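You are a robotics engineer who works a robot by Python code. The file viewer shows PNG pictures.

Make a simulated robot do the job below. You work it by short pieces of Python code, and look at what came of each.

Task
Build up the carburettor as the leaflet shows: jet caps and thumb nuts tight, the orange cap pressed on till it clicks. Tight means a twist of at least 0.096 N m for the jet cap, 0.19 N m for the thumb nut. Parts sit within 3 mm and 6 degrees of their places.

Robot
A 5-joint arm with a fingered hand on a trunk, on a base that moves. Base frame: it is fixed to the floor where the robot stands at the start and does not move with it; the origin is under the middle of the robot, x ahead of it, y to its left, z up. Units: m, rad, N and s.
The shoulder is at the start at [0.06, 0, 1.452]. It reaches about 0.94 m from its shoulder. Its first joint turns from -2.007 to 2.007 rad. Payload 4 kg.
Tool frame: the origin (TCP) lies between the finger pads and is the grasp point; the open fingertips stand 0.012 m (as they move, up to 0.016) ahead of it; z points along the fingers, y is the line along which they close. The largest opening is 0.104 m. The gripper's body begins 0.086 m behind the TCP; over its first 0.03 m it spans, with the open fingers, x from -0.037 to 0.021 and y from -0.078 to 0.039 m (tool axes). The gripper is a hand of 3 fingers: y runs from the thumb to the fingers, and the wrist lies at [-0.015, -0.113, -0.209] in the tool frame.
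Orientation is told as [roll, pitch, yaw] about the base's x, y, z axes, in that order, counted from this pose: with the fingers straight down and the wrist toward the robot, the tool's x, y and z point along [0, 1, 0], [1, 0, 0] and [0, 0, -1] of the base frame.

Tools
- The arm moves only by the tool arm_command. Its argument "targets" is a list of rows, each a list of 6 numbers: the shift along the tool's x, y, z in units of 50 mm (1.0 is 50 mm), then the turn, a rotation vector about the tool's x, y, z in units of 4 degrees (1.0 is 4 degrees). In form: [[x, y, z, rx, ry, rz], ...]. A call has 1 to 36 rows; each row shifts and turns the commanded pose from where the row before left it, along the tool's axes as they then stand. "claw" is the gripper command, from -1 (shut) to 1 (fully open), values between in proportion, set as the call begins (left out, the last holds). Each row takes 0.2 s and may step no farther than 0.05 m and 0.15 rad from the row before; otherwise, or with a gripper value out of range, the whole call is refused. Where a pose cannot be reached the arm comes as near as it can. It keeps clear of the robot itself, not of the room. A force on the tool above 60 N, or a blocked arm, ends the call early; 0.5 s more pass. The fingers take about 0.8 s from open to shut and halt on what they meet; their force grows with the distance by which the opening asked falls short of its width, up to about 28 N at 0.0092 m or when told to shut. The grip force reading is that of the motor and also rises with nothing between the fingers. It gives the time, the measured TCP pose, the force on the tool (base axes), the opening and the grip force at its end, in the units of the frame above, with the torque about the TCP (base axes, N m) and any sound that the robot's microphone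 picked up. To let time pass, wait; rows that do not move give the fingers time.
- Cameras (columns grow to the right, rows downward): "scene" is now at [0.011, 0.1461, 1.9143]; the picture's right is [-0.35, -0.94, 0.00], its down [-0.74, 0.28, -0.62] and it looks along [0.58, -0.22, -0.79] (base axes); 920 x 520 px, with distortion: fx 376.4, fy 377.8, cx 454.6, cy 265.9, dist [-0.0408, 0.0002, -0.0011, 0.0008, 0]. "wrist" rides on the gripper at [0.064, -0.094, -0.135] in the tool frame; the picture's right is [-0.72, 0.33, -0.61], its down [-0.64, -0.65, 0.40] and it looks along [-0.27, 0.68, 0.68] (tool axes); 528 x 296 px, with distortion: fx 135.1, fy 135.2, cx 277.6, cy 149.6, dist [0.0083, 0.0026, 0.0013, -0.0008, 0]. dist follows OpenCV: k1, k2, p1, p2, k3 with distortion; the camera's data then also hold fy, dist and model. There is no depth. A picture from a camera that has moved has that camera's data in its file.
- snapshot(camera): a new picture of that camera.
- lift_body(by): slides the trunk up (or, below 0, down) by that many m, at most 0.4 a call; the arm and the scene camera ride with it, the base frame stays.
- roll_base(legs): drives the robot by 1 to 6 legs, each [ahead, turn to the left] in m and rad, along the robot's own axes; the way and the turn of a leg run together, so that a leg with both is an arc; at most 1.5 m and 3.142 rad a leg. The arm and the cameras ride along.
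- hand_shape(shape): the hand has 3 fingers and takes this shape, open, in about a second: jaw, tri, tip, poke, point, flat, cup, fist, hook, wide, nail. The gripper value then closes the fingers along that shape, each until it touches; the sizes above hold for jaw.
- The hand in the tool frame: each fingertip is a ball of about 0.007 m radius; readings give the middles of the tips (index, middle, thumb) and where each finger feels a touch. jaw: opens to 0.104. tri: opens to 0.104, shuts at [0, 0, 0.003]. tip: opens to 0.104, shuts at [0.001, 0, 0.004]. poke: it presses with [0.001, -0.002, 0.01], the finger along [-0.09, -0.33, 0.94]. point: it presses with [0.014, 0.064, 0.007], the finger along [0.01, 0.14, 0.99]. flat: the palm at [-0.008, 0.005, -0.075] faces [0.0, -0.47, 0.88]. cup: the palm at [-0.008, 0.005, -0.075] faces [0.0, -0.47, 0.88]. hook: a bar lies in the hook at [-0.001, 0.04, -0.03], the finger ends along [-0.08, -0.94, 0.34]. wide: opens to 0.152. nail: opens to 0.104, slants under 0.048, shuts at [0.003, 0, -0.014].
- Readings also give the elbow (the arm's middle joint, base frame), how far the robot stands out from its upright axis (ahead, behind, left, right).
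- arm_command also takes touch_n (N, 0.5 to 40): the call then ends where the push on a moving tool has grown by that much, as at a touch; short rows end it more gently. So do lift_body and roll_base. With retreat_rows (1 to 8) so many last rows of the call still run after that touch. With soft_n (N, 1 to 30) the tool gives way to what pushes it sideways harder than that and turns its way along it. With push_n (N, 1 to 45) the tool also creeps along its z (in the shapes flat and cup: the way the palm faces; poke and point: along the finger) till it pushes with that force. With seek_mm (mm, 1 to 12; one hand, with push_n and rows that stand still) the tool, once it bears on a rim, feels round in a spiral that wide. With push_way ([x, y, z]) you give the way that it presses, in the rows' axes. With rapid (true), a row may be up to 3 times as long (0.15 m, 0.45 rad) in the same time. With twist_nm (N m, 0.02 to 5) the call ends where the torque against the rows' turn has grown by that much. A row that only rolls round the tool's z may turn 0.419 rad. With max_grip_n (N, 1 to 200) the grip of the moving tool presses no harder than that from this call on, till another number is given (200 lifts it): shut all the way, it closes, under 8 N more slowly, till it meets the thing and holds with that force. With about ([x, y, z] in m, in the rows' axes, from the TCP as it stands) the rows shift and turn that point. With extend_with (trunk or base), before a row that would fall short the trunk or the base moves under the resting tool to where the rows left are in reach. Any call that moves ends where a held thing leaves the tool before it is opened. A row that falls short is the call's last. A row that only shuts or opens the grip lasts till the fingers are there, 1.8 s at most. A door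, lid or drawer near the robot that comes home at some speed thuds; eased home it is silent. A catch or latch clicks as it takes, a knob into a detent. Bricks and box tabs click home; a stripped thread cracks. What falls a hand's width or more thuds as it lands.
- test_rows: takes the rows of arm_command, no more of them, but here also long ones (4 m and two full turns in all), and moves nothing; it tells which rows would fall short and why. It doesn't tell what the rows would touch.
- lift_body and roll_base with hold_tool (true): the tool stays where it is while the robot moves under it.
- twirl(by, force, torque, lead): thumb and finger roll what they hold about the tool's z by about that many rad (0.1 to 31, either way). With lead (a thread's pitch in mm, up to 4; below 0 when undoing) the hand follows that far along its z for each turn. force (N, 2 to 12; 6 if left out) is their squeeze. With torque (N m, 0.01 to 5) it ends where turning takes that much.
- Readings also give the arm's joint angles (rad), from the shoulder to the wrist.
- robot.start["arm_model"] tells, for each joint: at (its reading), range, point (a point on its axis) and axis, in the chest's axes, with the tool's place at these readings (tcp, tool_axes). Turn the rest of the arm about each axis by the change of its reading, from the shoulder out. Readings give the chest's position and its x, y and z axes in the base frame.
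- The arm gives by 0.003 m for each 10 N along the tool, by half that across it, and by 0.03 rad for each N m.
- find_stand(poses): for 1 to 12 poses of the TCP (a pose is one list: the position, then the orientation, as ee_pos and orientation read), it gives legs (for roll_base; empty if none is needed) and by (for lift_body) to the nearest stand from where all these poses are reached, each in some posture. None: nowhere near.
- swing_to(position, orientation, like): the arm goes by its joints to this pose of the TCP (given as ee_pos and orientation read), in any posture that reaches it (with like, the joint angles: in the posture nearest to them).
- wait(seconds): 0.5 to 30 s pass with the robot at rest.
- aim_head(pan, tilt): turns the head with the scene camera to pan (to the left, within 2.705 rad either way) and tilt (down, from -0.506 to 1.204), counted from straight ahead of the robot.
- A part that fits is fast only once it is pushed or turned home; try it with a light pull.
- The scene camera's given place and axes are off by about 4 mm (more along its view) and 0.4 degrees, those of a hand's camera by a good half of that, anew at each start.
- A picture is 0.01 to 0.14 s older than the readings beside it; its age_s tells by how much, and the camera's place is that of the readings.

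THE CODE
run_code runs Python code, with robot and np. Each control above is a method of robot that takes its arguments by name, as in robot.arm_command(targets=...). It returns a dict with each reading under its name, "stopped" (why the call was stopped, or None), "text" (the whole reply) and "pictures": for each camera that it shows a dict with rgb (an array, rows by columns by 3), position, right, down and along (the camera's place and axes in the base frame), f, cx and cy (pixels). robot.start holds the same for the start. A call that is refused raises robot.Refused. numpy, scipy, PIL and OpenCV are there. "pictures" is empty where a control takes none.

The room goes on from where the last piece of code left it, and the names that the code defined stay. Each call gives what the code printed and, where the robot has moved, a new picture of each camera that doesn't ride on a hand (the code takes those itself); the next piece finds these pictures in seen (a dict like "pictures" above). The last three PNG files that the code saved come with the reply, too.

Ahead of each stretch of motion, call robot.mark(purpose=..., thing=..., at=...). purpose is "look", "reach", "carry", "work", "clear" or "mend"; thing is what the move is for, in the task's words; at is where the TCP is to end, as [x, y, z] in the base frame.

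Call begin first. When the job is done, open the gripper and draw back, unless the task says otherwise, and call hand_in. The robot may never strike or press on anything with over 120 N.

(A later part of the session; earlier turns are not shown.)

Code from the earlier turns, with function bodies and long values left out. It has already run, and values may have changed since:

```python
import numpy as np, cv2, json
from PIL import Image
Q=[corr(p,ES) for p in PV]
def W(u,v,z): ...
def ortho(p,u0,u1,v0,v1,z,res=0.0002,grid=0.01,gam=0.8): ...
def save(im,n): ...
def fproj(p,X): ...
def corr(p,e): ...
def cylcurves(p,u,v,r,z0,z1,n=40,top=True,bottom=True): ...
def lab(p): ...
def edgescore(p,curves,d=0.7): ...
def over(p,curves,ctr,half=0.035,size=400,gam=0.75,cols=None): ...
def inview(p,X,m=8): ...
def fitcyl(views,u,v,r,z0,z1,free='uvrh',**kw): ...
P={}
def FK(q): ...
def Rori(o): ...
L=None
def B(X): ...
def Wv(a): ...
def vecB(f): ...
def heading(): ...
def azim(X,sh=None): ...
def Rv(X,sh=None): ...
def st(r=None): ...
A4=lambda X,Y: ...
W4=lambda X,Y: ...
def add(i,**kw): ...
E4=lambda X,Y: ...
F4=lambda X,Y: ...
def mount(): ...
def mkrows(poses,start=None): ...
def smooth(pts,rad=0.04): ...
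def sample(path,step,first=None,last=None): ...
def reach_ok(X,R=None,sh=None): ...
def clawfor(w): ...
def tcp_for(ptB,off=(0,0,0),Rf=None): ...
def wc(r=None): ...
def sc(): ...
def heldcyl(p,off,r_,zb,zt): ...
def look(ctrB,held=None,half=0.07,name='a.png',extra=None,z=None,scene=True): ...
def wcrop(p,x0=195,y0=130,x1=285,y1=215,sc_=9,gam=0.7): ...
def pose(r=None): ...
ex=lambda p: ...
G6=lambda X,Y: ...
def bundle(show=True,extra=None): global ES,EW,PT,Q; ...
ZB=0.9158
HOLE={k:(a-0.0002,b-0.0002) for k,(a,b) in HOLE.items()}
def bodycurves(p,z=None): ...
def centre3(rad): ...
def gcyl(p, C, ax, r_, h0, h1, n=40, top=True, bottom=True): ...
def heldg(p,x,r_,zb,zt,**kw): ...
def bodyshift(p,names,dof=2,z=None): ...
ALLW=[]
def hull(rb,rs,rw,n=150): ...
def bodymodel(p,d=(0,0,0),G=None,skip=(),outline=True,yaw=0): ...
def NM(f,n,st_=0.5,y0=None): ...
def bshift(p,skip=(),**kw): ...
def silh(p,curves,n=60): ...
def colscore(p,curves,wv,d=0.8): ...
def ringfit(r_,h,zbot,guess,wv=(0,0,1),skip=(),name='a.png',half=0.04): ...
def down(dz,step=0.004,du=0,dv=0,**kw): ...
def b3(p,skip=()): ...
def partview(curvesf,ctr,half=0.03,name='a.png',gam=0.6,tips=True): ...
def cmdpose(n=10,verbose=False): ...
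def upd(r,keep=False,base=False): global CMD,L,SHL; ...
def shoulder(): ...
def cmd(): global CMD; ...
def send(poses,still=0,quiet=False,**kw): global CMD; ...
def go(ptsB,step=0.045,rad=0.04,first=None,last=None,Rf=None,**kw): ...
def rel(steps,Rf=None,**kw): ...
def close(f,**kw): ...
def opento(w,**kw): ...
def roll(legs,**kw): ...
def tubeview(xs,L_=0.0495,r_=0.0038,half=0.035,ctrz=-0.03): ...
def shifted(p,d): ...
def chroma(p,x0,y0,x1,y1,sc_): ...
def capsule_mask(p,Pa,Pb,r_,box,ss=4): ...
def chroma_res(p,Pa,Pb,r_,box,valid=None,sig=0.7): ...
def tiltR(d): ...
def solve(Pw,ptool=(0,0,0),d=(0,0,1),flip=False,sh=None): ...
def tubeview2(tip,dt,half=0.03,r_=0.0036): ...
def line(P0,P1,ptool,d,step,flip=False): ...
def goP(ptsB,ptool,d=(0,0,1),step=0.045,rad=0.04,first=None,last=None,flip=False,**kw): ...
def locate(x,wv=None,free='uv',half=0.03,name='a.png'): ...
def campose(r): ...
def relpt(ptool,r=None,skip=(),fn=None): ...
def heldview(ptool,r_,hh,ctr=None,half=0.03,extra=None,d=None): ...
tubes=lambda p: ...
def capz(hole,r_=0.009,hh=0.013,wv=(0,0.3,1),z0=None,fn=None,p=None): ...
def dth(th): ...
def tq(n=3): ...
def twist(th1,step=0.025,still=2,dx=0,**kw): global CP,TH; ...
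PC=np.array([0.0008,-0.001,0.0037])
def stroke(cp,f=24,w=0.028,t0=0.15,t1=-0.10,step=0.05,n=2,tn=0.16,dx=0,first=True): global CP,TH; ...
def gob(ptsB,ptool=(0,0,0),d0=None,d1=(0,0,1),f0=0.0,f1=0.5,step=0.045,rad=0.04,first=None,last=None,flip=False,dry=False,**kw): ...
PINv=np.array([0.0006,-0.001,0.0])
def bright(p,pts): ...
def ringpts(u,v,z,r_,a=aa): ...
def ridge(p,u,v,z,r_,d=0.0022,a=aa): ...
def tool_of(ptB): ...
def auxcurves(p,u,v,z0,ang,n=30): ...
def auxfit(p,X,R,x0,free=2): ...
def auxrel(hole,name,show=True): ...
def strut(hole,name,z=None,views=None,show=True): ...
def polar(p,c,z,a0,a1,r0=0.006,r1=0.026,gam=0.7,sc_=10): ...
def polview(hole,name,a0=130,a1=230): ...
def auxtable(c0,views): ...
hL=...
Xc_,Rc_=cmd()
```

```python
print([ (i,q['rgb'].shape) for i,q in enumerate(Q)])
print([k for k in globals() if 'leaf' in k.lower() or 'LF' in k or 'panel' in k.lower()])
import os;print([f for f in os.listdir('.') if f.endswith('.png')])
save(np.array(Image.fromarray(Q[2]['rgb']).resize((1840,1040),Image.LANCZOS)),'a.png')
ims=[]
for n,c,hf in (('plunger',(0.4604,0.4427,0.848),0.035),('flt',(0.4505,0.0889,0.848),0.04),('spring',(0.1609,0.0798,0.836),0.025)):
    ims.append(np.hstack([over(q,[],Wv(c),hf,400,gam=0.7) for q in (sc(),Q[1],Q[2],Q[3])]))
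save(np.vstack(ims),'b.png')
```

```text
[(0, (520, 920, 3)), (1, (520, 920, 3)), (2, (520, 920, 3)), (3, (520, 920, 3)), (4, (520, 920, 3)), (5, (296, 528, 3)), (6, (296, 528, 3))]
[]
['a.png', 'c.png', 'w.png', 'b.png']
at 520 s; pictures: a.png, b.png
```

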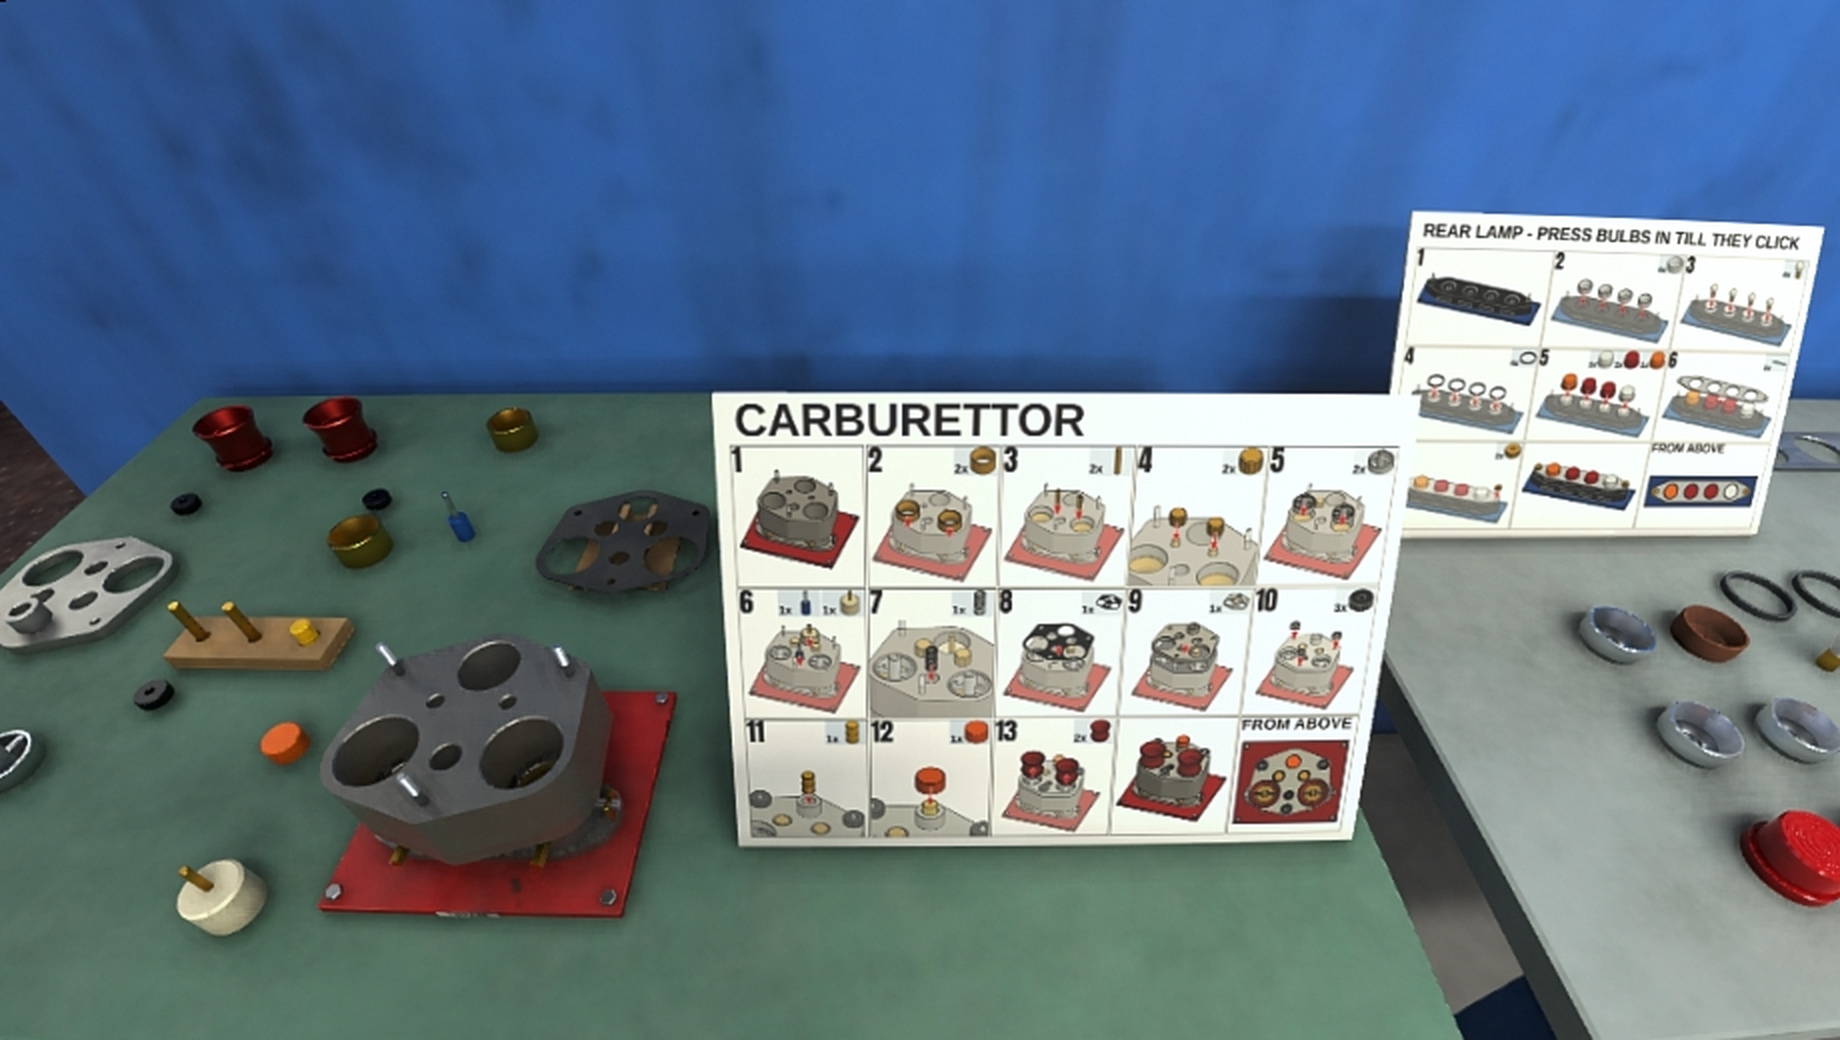

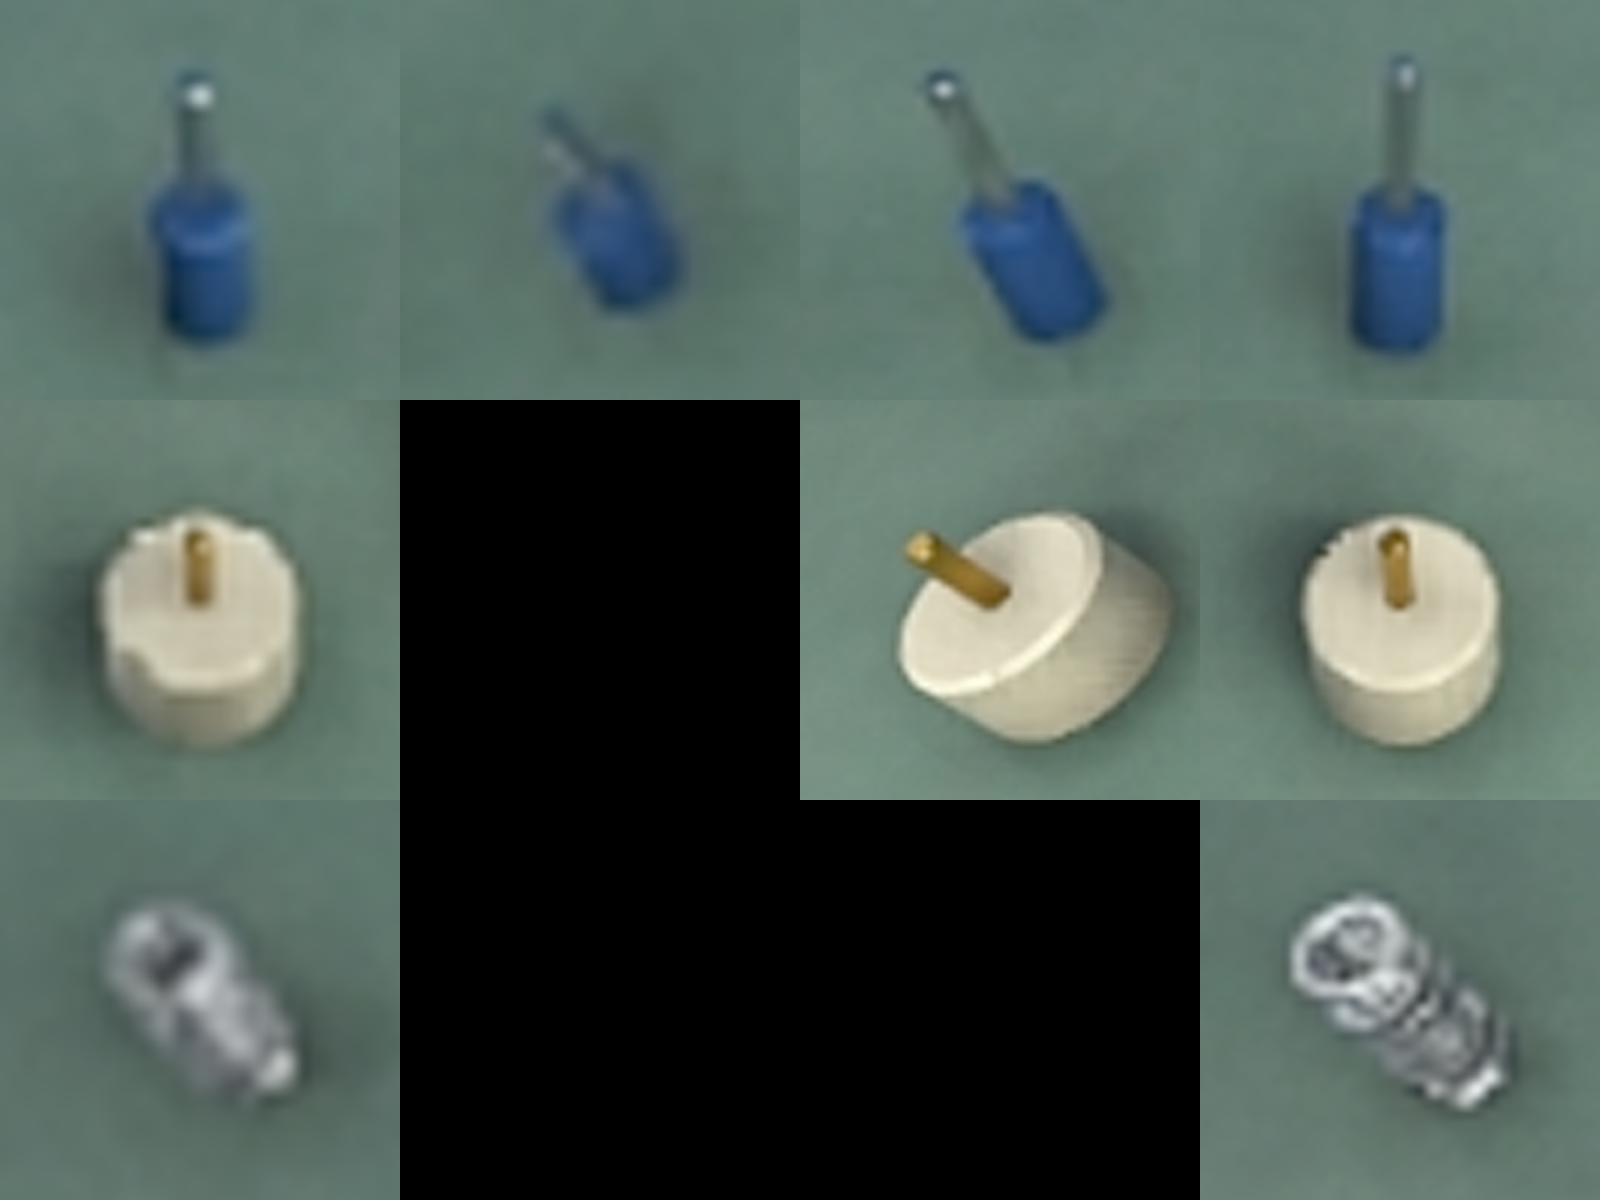

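```python
r0=[r for r in ALLW if abs(r['time']-470.7)<0.05][0]
p=wc(r0);X,R=campose(r0)
cs=[];cols=[]
for ang,col in ((15,(255,0,0)),(30,(0,255,0)),(45,(255,255,0)),(60,(0,255,255))):
    s=np.arange(0,0.061,0.01);t=np.array([0,-0.0127,0.003])+np.outer(s,[0,-np.sin(np.radians(ang)),-np.cos(np.radians(ang))]);cs.append(X+t@R.T);cols.append(col)
    t=np.array([0.001,0.0095,0.004])+np.outer(s,[0,np.sin(np.radians(ang)),-np.cos(np.radians(ang))]);cs.append(X+t@R.T);cols.append(col)
def over2(p,cs,ctr,half,size,cols,gam=0.7,rad=3):
    im=over(p,[],ctr,half,size,gam=gam);c=fproj(p,ctr);dist=np.dot(np.array(ctr)-p['position'],p['along']);k=size/(2*half*p['f']/dist)
    for cu,col in zip(cs,cols):
        for a in ((fproj(p,cu)-c)*k+size/2).reshape(-1,2): cv2.circle(im,(int(a[0]),int(a[1])),rad,col,-1,cv2.LINE_AA)
    return im
a=over2(p,cs,X+R@[0,-0.015,-0.02],0.08,900,cols)
p=sc();X,R=pose();cs=[]
for ang in (15,30,45,60):
    t=np.array(L['fingertips'][2])+np.outer(s,[0,-np.sin(np.radians(ang)),-np.cos(np.radians(ang))]);cs.append(X+t@R.T)
    t=np.array(L['fingertips'][0])+np.outer(s,[0,np.sin(np.radians(ang)),-np.cos(np.radians(ang))]);cs.append(X+t@R.T)
save(np.hstack([a,over2(p,cs,X+R@[0,-0.015,-0.02],0.08,900,cols)]),'a.png')
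```

```text
at 520 s; pictures: a.png
```

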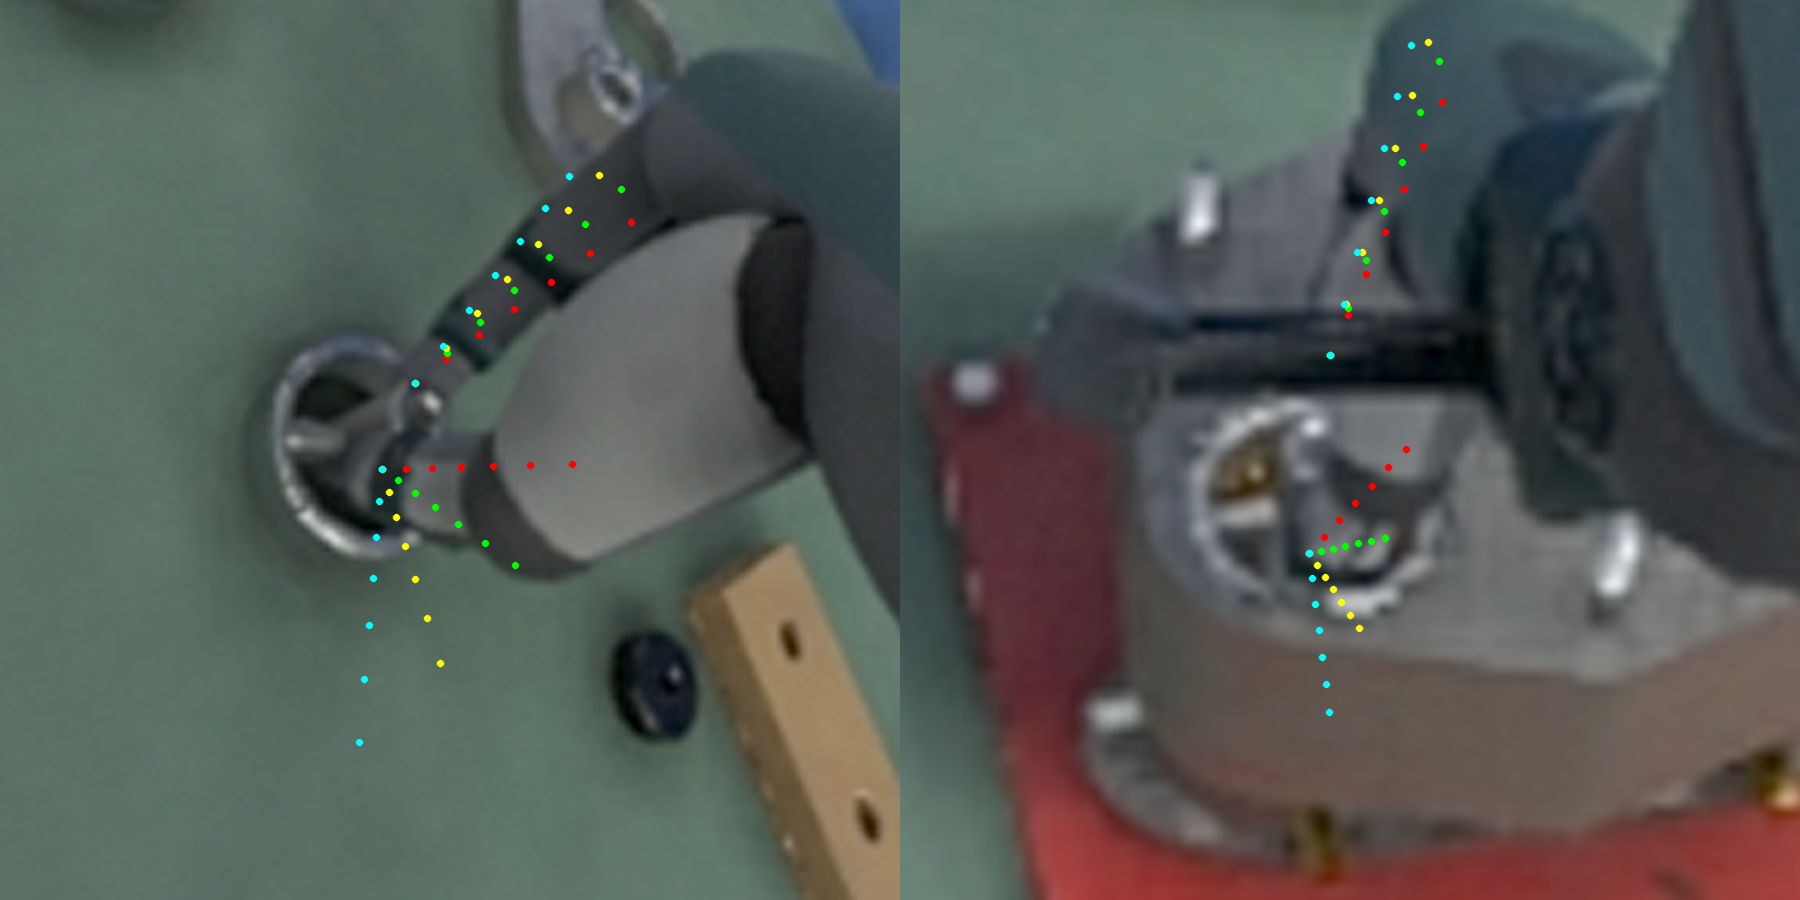

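```python
ps=sc()
for q in (ps,Q[2],Q[3]):
    x=P['plunger'];d=NM(lambda d:-colscore(q,cylcurves(q,x[0]+d[0]*1e-3,x[1]+d[1]*1e-3,0.008,0.822,0.8435),(0,0,-1),0.8),2,0.8);print(x[:2]*1000+d)
PL=np.array([0.4604,0.4427])
robot.mark(purpose='reach',thing='plunger',at=W(*PL,0.873).tolist())
c=B(cmd()[0]+cmd()[1]@PINv)
gob([[c[0],c[1],0.975],[0.53,0.26,0.975],[0.463,0.43,0.925],[*PL,0.893]],PINv,first=0.012,rad=0.025,f0=0.05,f1=0.6,step=0.04,claw=clawfor(0.024))
o=locate((*PL,0.008,0.822,0.8435),wv=(0,0,-1),half=0.05)
```

```text
[460.5893 442.9569]
[460.6742 442.9293]
[460.8417 442.4087]
t=523.1 tcp=[462.5 444.9 893.7] ori=[0.0, 0.004, 0.423] F=[-0.4  0.3 -0.1] T=[0.02, 0.0, -0.02] w=0.0259 g=0.1 stop=None 
   rows 11 pose [462.4 444.3 893.2] cmd [460.9 443.8 893. ] meanF  tips [[-0.0004, 0.02, 0.0034], [-0.0092, -0.0031, -0.0474], [0.0001, -0.0203, 0.0036]]
fit [461.5 444.4   8.  822.  843.5] in tool [ 0.6  0.8 60. ] by commanded pose [460.1 444.5 833. ]
at 523 s; pictures: scene, a.png
```

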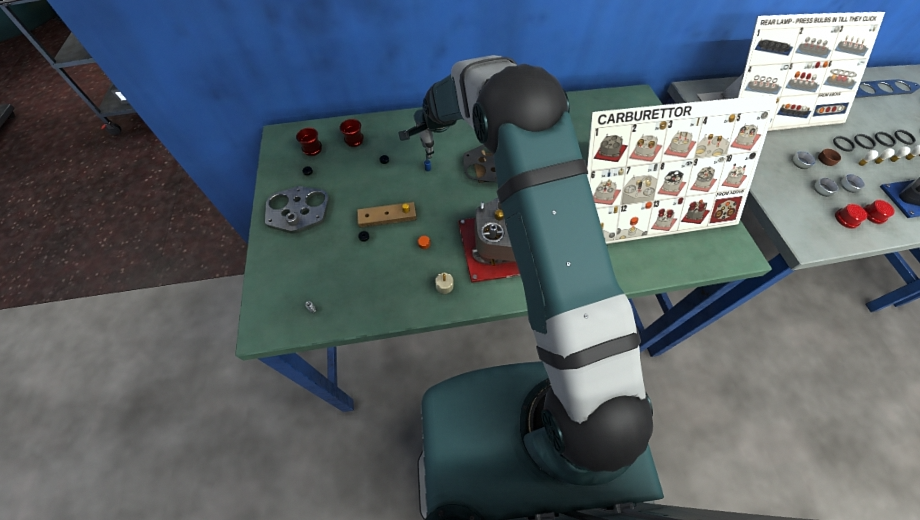

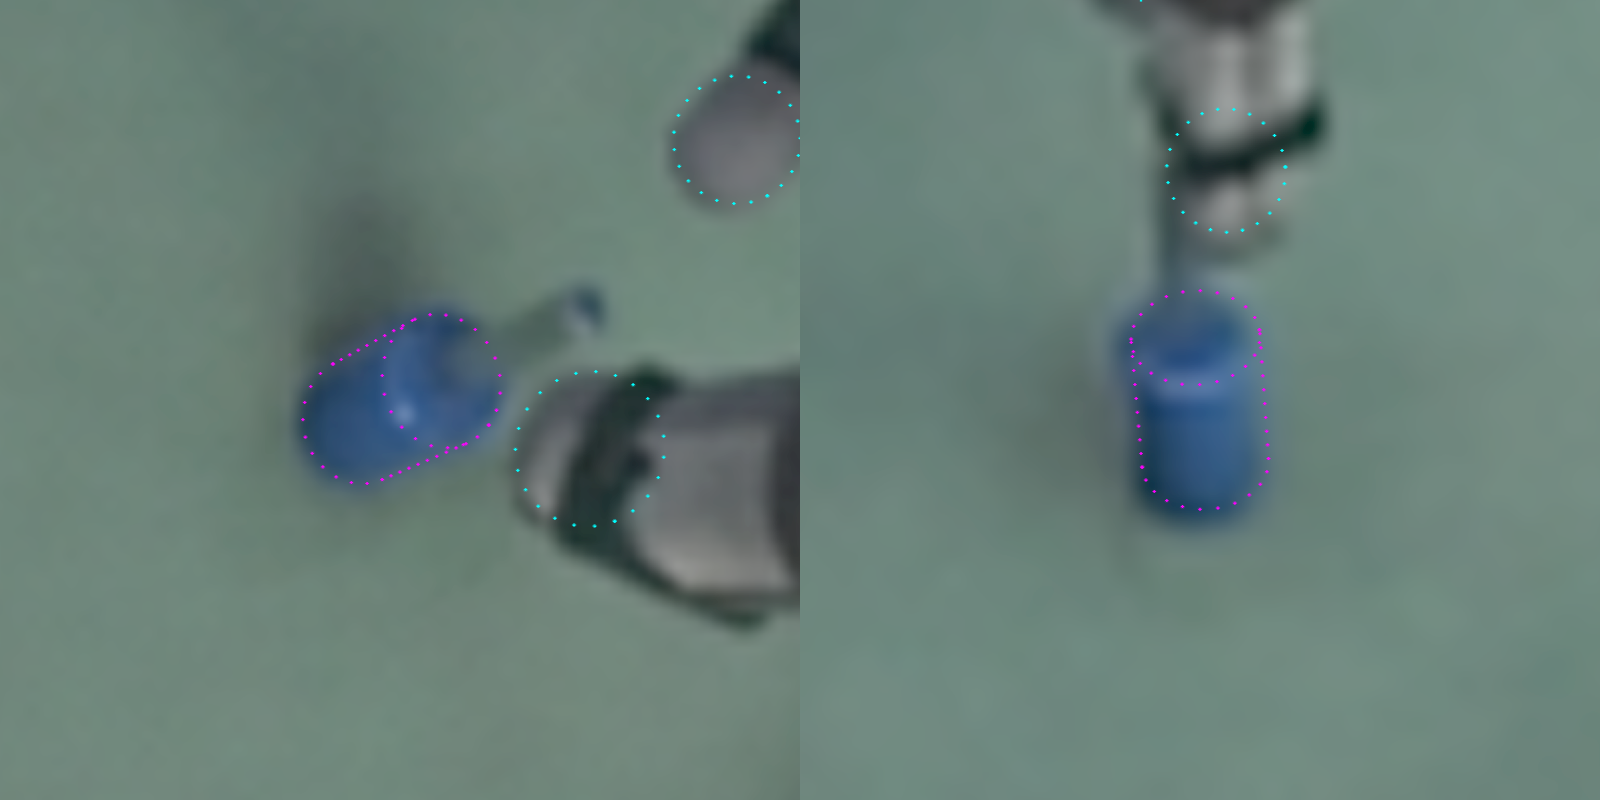

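```python
c=B(cmd()[0]);go([[c[0]-0.0007,c[1]+0.0005,0.8722]],step=0.012,touch_n=3)
o=locate((*PL,0.008,0.822,0.8435),wv=(0,0,-1),half=0.04)
y=B(campose(L)[0]);print(y)
partview(lambda q:cylcurves(q,*PL,0.008,0.822,0.8435,n=24)+cylcurves(q,*PL,0.003,0.8435,0.874,n=12),[*PL,0.86],0.035)
```

```text
t=524.5 tcp=[460.  442.7 872.8] ori=[0.002, -0.001, 0.422] F=[ 0.6 -0.2  0.5] T=[0.02, -0.01, 0.01] w=0.0259 g=0.0 stop=None 
   rows 4 pose [460.  443.3 872.8] cmd [460.2 444.3 872.2] meanF  tips [[-0.0004, 0.02, 0.0034], [-0.0092, -0.0031, -0.0474], [0.0001, -0.0203, 0.0036]]
fit [460.4 444.2   8.  822.  843.5] in tool [-0.5  0.2 40. ] by commanded pose [460.6 444.5 832.2]
[0.4601 0.4439 0.8727]
at 524 s; pictures: scene, a.png
```

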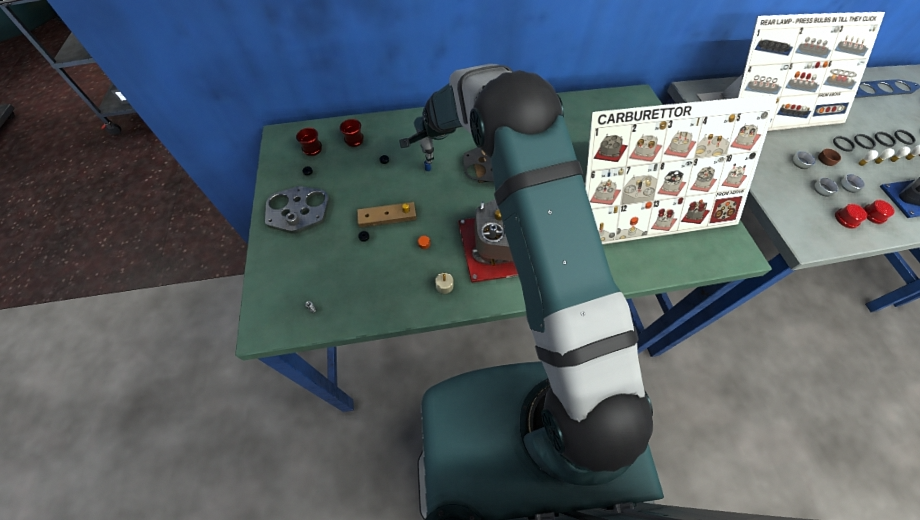

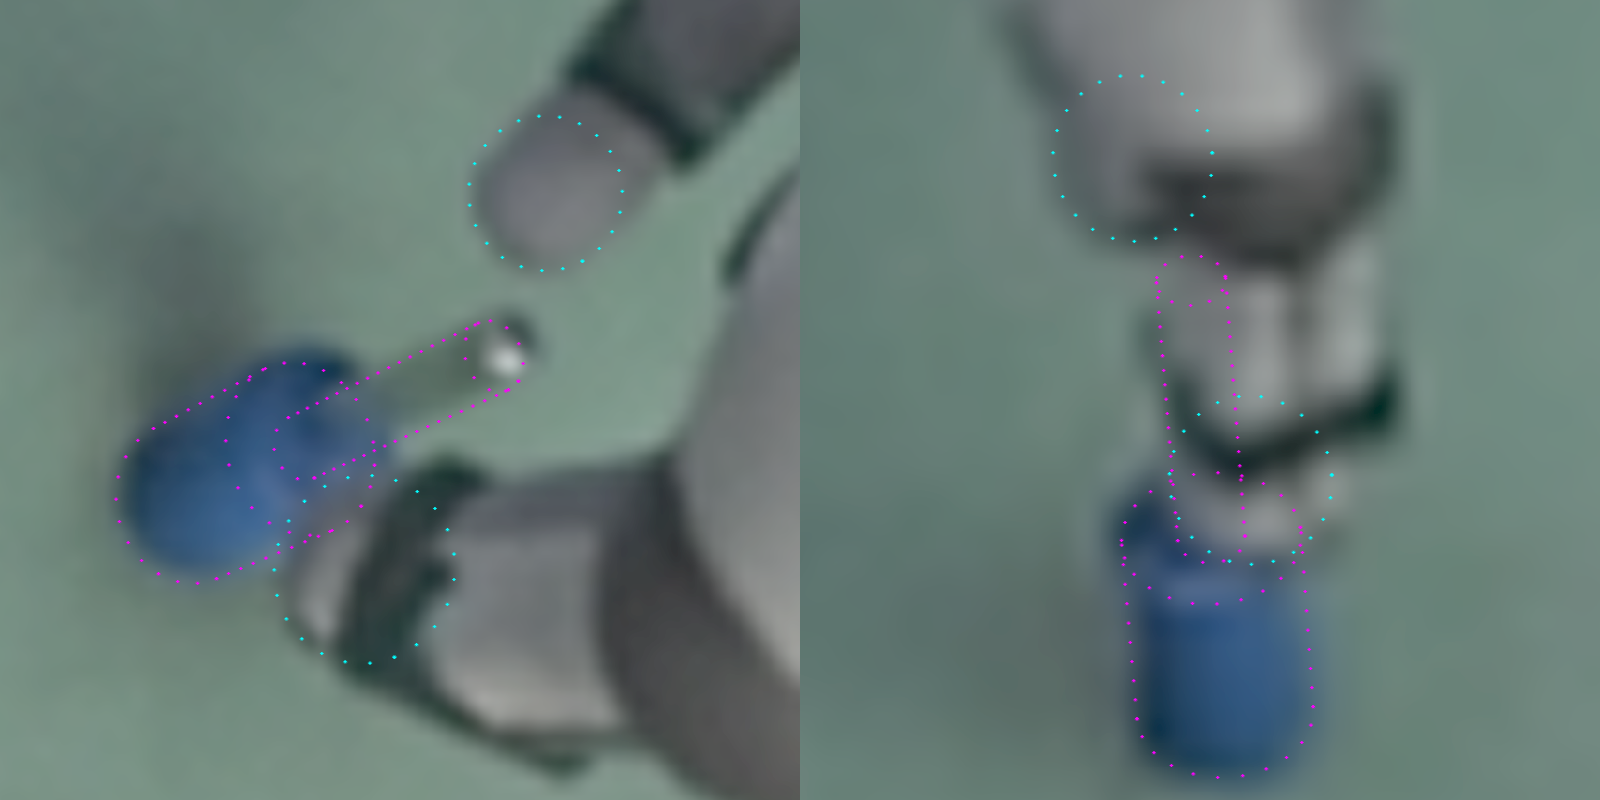

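```python
close(5)
hP=np.array(HOLE['pump'])
robot.mark(purpose='carry',thing='plunger',at=W(*hP,0.942).tolist())
c=B(cmd()[0]);go([[c[0],c[1],0.90]],first=0.008,step=0.02)
plP=np.array([-0.0003,-0.0007,0.0506])
heldview(plP,0.008,0.0215,half=0.05,extra=lambda p:gcyl(p,campose(L)[0]+campose(L)[1]@plP,-campose(L)[1][:,2],0.0025,0.0215,0.053,n=10))
```

```text
t=526.0 tcp=[460.2 442.7 872.6] ori=[0.003, 0.0, 0.423] F=[ 0.7 -0.2 -0.3] T=[-0.01, -0.02, 0.0] w=0.0037 g=5.2 stop=None {'touch': [[0.0016, 0.0028, 0.0033], None, [0.001, -0.0032, 0.003]]}
   rows 1 pose [460.3 443.4 872.6] cmd [460.2 444.3 872.2] meanF [-0.1  0.1  0.1] tips [[0.0007, 0.0082, 0.0036], [-0.0085, -0.0031, -0.0508], [0.0004, -0.0095, 0.0025]]
t=527.0 tcp=[458.9 445.2 899.9] ori=[0.004, -0.003, 0.424] F=[-0.6  0.1  0.4] T=[-0.01, 0.01, -0.04] w=0.0041 g=5.4 stop=None {'touch': [[0.0012, 0.0036, 0.0036], None, [0.0, -0.0024, 0.0022]]}
   rows 3 pose [459.2 445.  899.7] cmd [460.2 444.3 900. ] meanF  tips [[0.0007, 0.0082, 0.0036], [-0.0089, -0.0026, -0.0556], [0.0004, -0.0095, 0.0025]]
Traceback (most recent call last):
  File "code143", line 6, in <module>
    heldview(plP,0.008,0.0215,half=0.05,extra=lambda p:gcyl(p,campose(L)[0]+campose(L)[1]@plP,-campose(L)[1][:,2],0.0025,0.0215,0.053,n=10))
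    ~~~~~~~~^^^^^^^^^^^^^^^^^^^^^^^^^^^^^^^^^^^^^^^^^^^^^^^^^^^^^^^^^^^^^^^^^^^^^^^^^^^^^^^^^^^^^^^^^^^^^^^^^^^^^^^^^^^^^^^^^^^^^^^^^^^^^^^^
  File "code74", line 19, in heldview
    ims.append(over(p,c,X+R@ptool,half,800,gam=0.6,cols=cols))
               ~~~~^^^^^^^^^^^^^^^^^^^^^^^^^^^^^^^^^^^^^^^^^^
  File "code14", line 42, in over
    for a in q.reshape(-1,2): cv2.circle(im,(int(round(a[0]*16)),int(round(a[1]*16))),16,cols[i] if cols else (255,0,255),-1,cv2.LINE_AA,4)
                              ~~~~~~~~~~^^^^^^^^^^^^^^^^^^^^^^^^^^^^^^^^^^^^^^^^^^^^^^^^^^^^^^^^^^^^^^^^^^^^^^^^^^^^^^^^^^^^^^^^^^^^^^^^^^^
cv2.error: OpenCV(4.12.0) :-1: error: (-5:Bad argument) in function 'circle'
> Overload resolution failed:
>  - Can't parse 'center'. Sequence item with index 1 has a wrong type
>  - Can't parse 'center'. Sequence item with index 1 has a wrong type
at 527 s; pictures: scene
```

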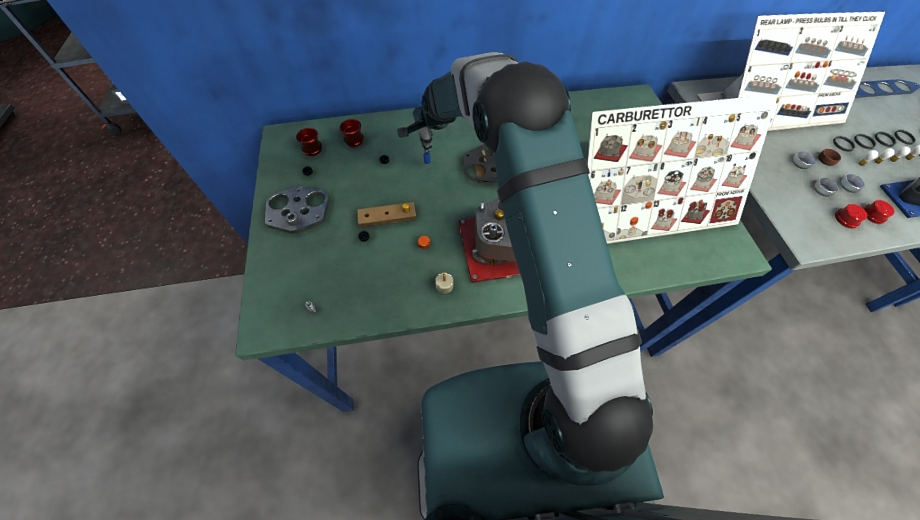

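```python
def heldfit(p,X,R,x0,r_,hh,wv,top=None):
    "held upright cylinder, foot at tool point x0; fits foot shift (tool x,y) with the axis through the pinch 'top'"
    def cur(d):
        f=np.array(x0)+[d[0]*1e-3,d[1]*1e-3,0];ax=(np.array(top)-f) if top is not None else np.array([0,0,-1.]);ax/=np.linalg.norm(ax)
        return gcyl(p,X+R@f,R@ax,r_,0,hh,n=36)
    sc_=(lambda d,e:colscore(p,cur(d),wv,e)) if wv is not None else (lambda d,e:edgescore(p,cur(d),e))
    d=NM(lambda d:-sc_(d,1.2),2,1.0);d=NM(lambda d:-sc_(d,0.7),2,0.4,d);return d,cur(d)
def heldrel(hole,name,x0,r_,hh,wv,top=None,half=0.04,z=None,bfn=None,model=None):
    out=[];ims=[];X,R=campose(L);z=z or ZB;model=model or bodymodel
    for i,p in enumerate((wc(),sc())):
        d,cu=heldfit(p,X,R,x0,r_,hh,wv,top)
        b=bfn(p,i) if bfn else (b3(p,(name,'jetL','jetR')) if i==0 else np.r_[bshift(p,skip=(name,'jetL','jetR')),0])
        c=B(X+R@(np.array(x0)+[d[0]*1e-3,d[1]*1e-3,0]))*1000-b;o=c-np.r_[np.array(hole)*1000,z*1000];out.append(o)
        print('wrist' if i==0 else 'scene','off',np.round(o,2),'body',np.round(b,2),'held',np.round(d,2))
        q=shifted(p,b);dw=Wv(b*1e-3)-Wv([0,0,0]);m=model(q)
        ims.append(over(q,[c_[::2]-dw for c_ in cu]+m,W(*hole,z+0.012),half,800,gam=0.8,cols=[(0,255,255)]*len(cu)+[(255,0,255)]*len(m)))
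    save(np.hstack(ims),'a.png');return out
c=B(cmd()[0]+cmd()[1]@plP)
goP([[c[0],c[1],0.93],[0.585,0.22,0.96],[hP[0],hP[1],0.955],[hP[0],hP[1]+0.0005,ZB+0.006]],plP,first=0.015,last=0.006,rad=0.03,step=0.035,still=1)
heldrel(hP,'pump',plP,0.008,0.0215,(0,0,-1),top=[-0.0003,-0.0005,0.003])
```

```text
t=530.6 tcp=[610.8 149.3 971.7] ori=[-0.001, 0.001, 0.157] F=[ 0.7  0.2 -0.1] T=[0.04, 0.02, -0.04] w=0.0041 g=5.0 stop=None {'touch': [[0.0006, 0.0031, 0.0043], None, [0.0009, -0.0032, 0.0025]]}
   rows 16 pose [610.9 148.9 972.2] cmd [610.5 147.9 972.4] meanF  tips [[0.0007, 0.0082, 0.0036], [-0.0089, -0.0026, -0.0556], [0.0011, -0.0091, 0.0036]]
wrist off [-0.66 -2.48  6.48] body [ 0.81  1.36 -0.13] held [ 0.14 -2.2 ]
scene off [-0.93 -4.24  6.35] body [ 0.21 -0.16  0.  ] held [ 0.58 -5.56]
at 531 s; pictures: scene, a.png
```

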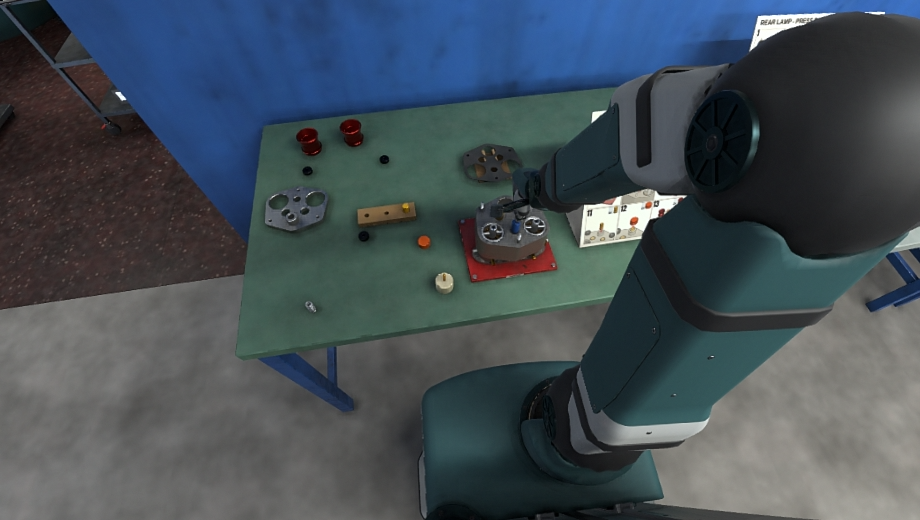

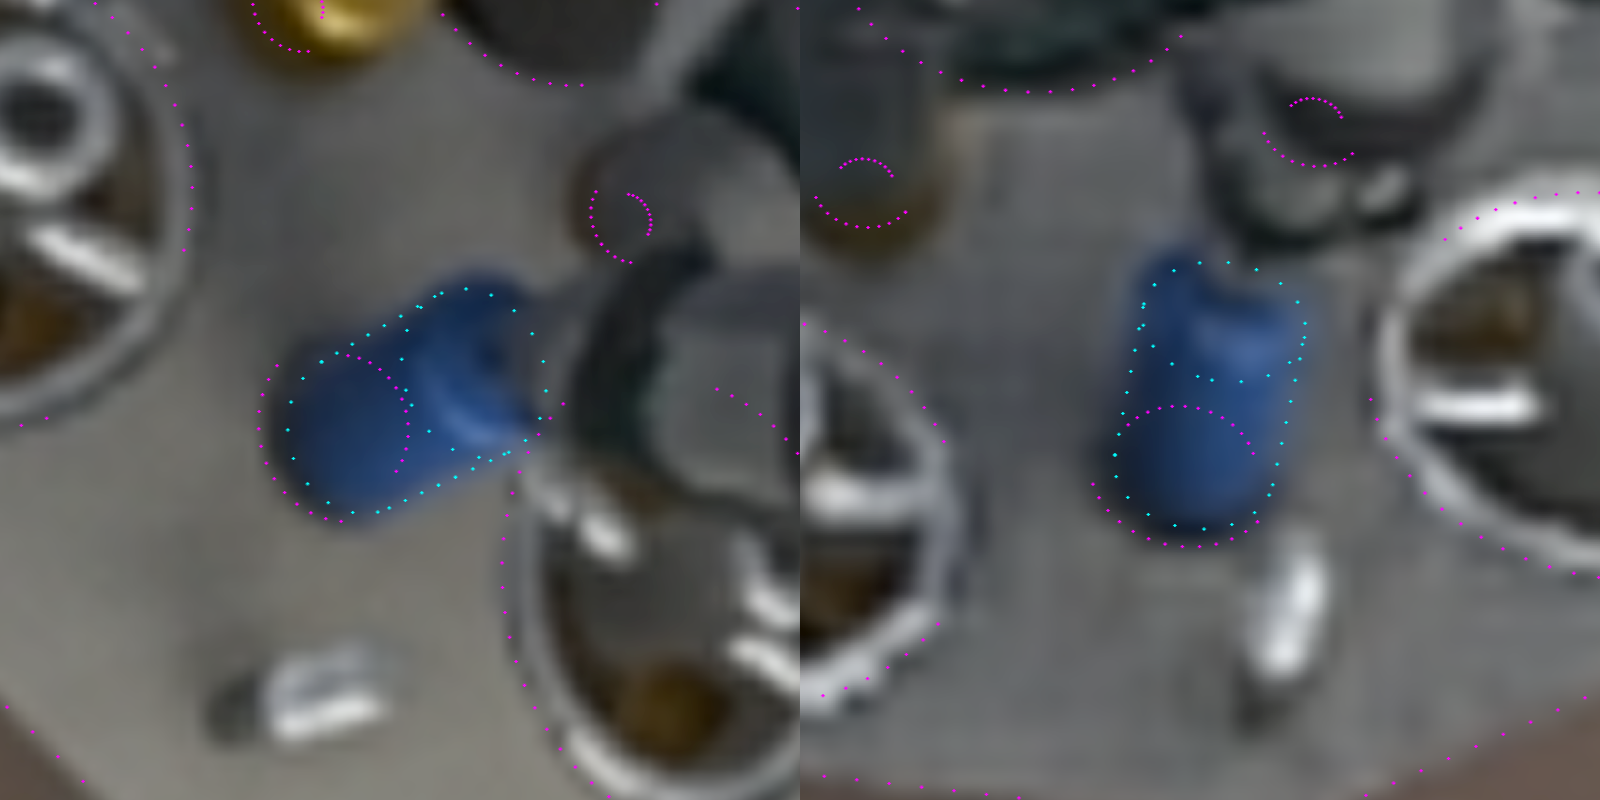

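```python
rT=[r for r in ALLW if abs(r['time']-523.1)<0.05][0]
vs=[wc(rT),Q[2],Q[3],Q[4]]
for q in vs:
    y=NM(lambda y:-colscore(q,cylcurves(q,PL[0]+y[0]*1e-3,PL[1]+y[1]*1e-3,0.008+y[2]*1e-3,0.822,0.8435+y[3]*1e-3),(0,0,-1),0.7),4,0.8);print(y)
X,R=campose(L);pw=wc();ps=sc();bw=b3(pw,('pump','jetL','jetR'));bs=np.r_[bshift(ps,skip=('pump','jetL','jetR')),0]
def plc(p,y,hh,r_=0.0082):
    f=plP+y[:3]*1e-3;ax=np.array([-0.0003+y[3]*1e-3,-0.0005+y[4]*1e-3,0.003])-f;ax/=np.linalg.norm(ax);return gcyl(p,X+R@f,R@ax,r_,0,hh,n=36)
qs=shifted(ps,bs-bw)
for hh in (0.0215,0.023,0.0245):
    y=NM(lambda y:-colscore(pw,plc(pw,np.r_[y,0,0],hh),(0,0,-1),0.7)-colscore(qs,plc(qs,np.r_[y,0,0],hh),(0,0,-1),0.7),3,0.8,np.array([0,-3.,0]));print(hh,y,B(X+R@(plP+y*1e-3))*1000-bw-np.r_[hP*1000,ZB*1000],colscore(pw,plc(pw,np.r_[y,0,0],hh),(0,0,-1),0.7),colscore(qs,plc(qs,np.r_[y,0,0],hh),(0,0,-1),0.7))
    if hh==0.023: y23=y
save(np.hstack([over(q,[c_[::2] for c_ in plc(q,np.r_[y23,0,0],0.023)],W(*hP,ZB+0.018),0.03,800,gam=0.7) for q in (pw,qs)]),'a.png')
```

```text
[1.0448 1.6455 0.4802 0.0708]
[ 0.6766 -0.359   0.0547  1.613 ]
[ 0.5009 -1.2859 -0.165   2.3291]
[ 0.4157  0.4187 -0.1945 -0.1016]
0.0215 [-1.5909  0.2721  5.2635] [ 1.3688 -0.2428  1.2182] 9.400805 9.625301
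0.023 [-1.1501 -0.0567  4.1185] [ 0.8885 -0.5148  2.3622] 9.215349 9.506181
0.0245 [-1.389   0.3439  5.1622] [ 1.1773 -0.1464  1.3192] 9.152431 9.316471
at 531 s; pictures: a.png
```

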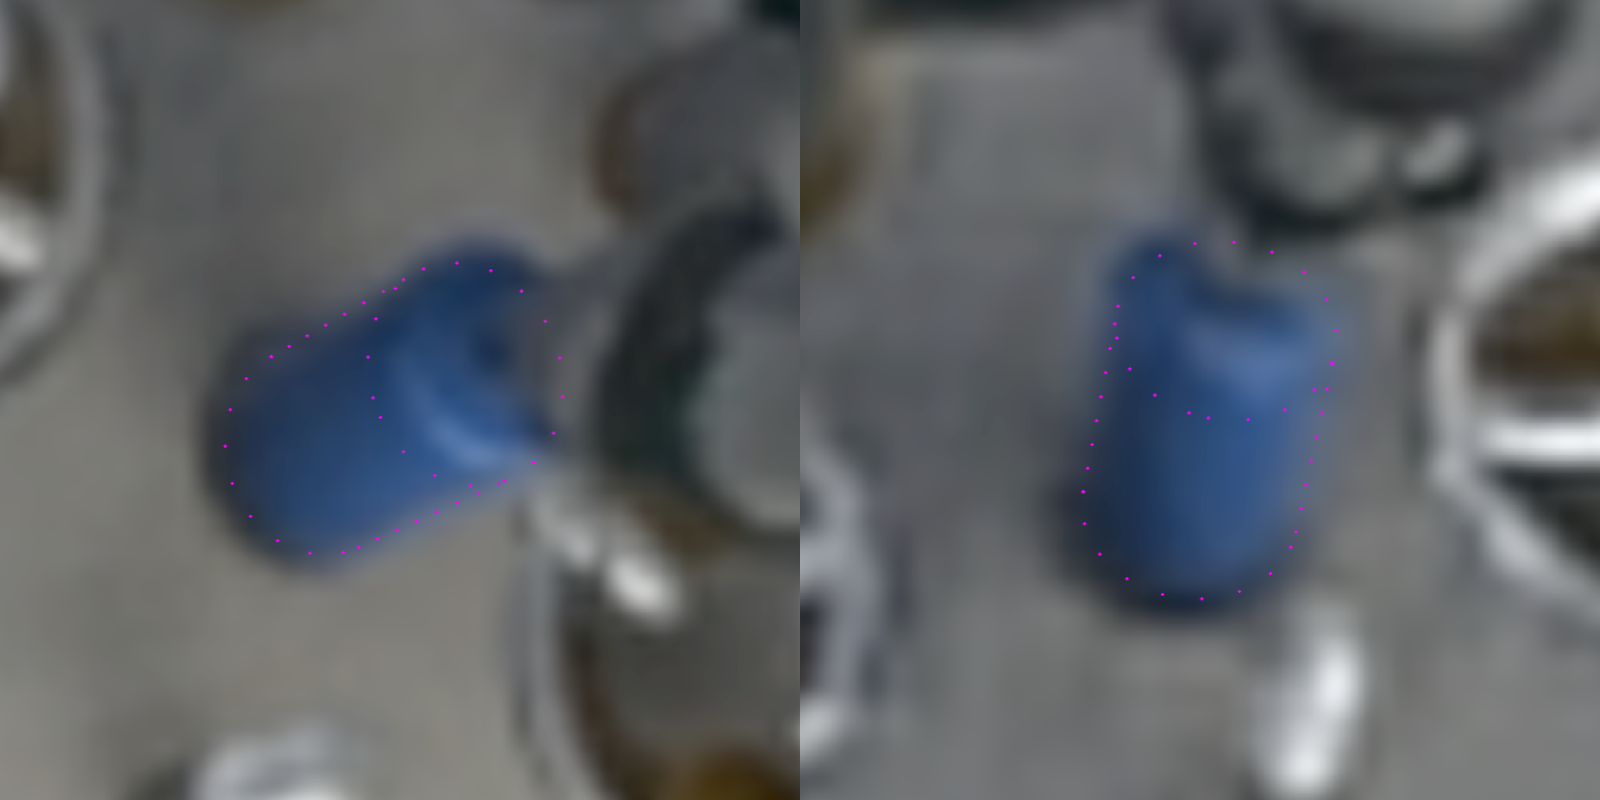

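```python
rs=[r for r in ALLW if r['time']>524.4]
ims=[]
for r in rs:
    X,R=campose(r);p=wc(r);cu=gcyl(p,X+R@plP,-R[:,2],0.0082,0,0.022,n=20)+gcyl(p,X+R@plP,-R[:,2],0.003,0.022,0.053,n=10)
    ims.append(over(p,cu,X+R@[0,0,0.028],0.033,480,gam=0.7));print(r['time'],r.get('touch'))
save(np.hstack(ims),'a.png')
```

```text
524.5 None
526.0 [[0.0016, 0.0028, 0.0033], None, [0.001, -0.0032, 0.003]]
527.0 [[0.0012, 0.0036, 0.0036], None, [0.0, -0.0024, 0.0022]]
530.6 [[0.0006, 0.0031, 0.0043], None, [0.0009, -0.0032, 0.0025]]
at 531 s; pictures: a.png
```

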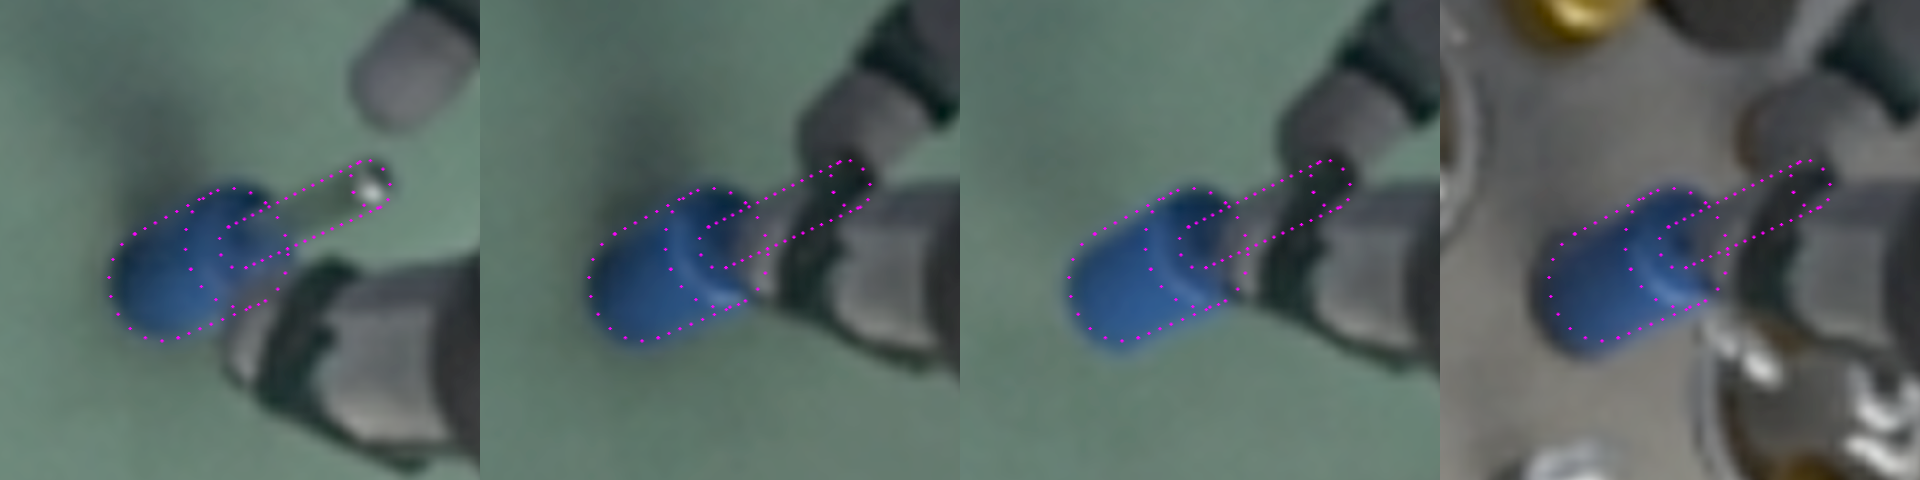

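```python
c=B(cmd()[0])
pts=[(0.5,2.2,-2),(0.6,2.6,-4),(0.6,2.6,-6),(0.6,2.6,-8),(0.6,2.4,-10),(0.5,1.8,-14),(0.4,1.0,-18),(0.3,0.3,-22),(0.3,0,-26),(0.3,0,-29),(0.3,0,-30.5)]
ps_=[(Wv(c+np.array(a)*1e-3),Rv(Wv(c+np.array(a)*1e-3))) for a in pts]
send(ps_,touch_n=2)
heldrel(hP,'pump',plP,0.008,0.0215,(0,0,-1),top=[-0.0003,-0.0005,0.003])
```

```text
t=533.3 tcp=[610.3 148.3 943.2] ori=[-0.001, 0.002, 0.157] F=[-0.1  0.6  0. ] T=[-0.03, 0.0, -0.02] w=0.0032 g=4.9 stop=None {'touch': [[0.001, 0.0031, 0.0043], None, [0.001, -0.0029, 0.0032]]}
   rows 11 pose [611.  148.4 942.7] cmd [610.8 147.9 941.9] meanF  tips [[0.0006, 0.0074, 0.0041], [-0.0089, -0.0026, -0.0556], [-0.0007, -0.0094, 0.004]]
wrist off [  1.     1.56 -23.82] body [ 1.57  1.45 -0.45] held [-0.98  2.17]
scene off [ -5.73  -1.05 -24.3 ] body [ 0.08 -0.28  0.  ] held [ 6.63 -3.16]
at 533 s; pictures: scene, a.png
```

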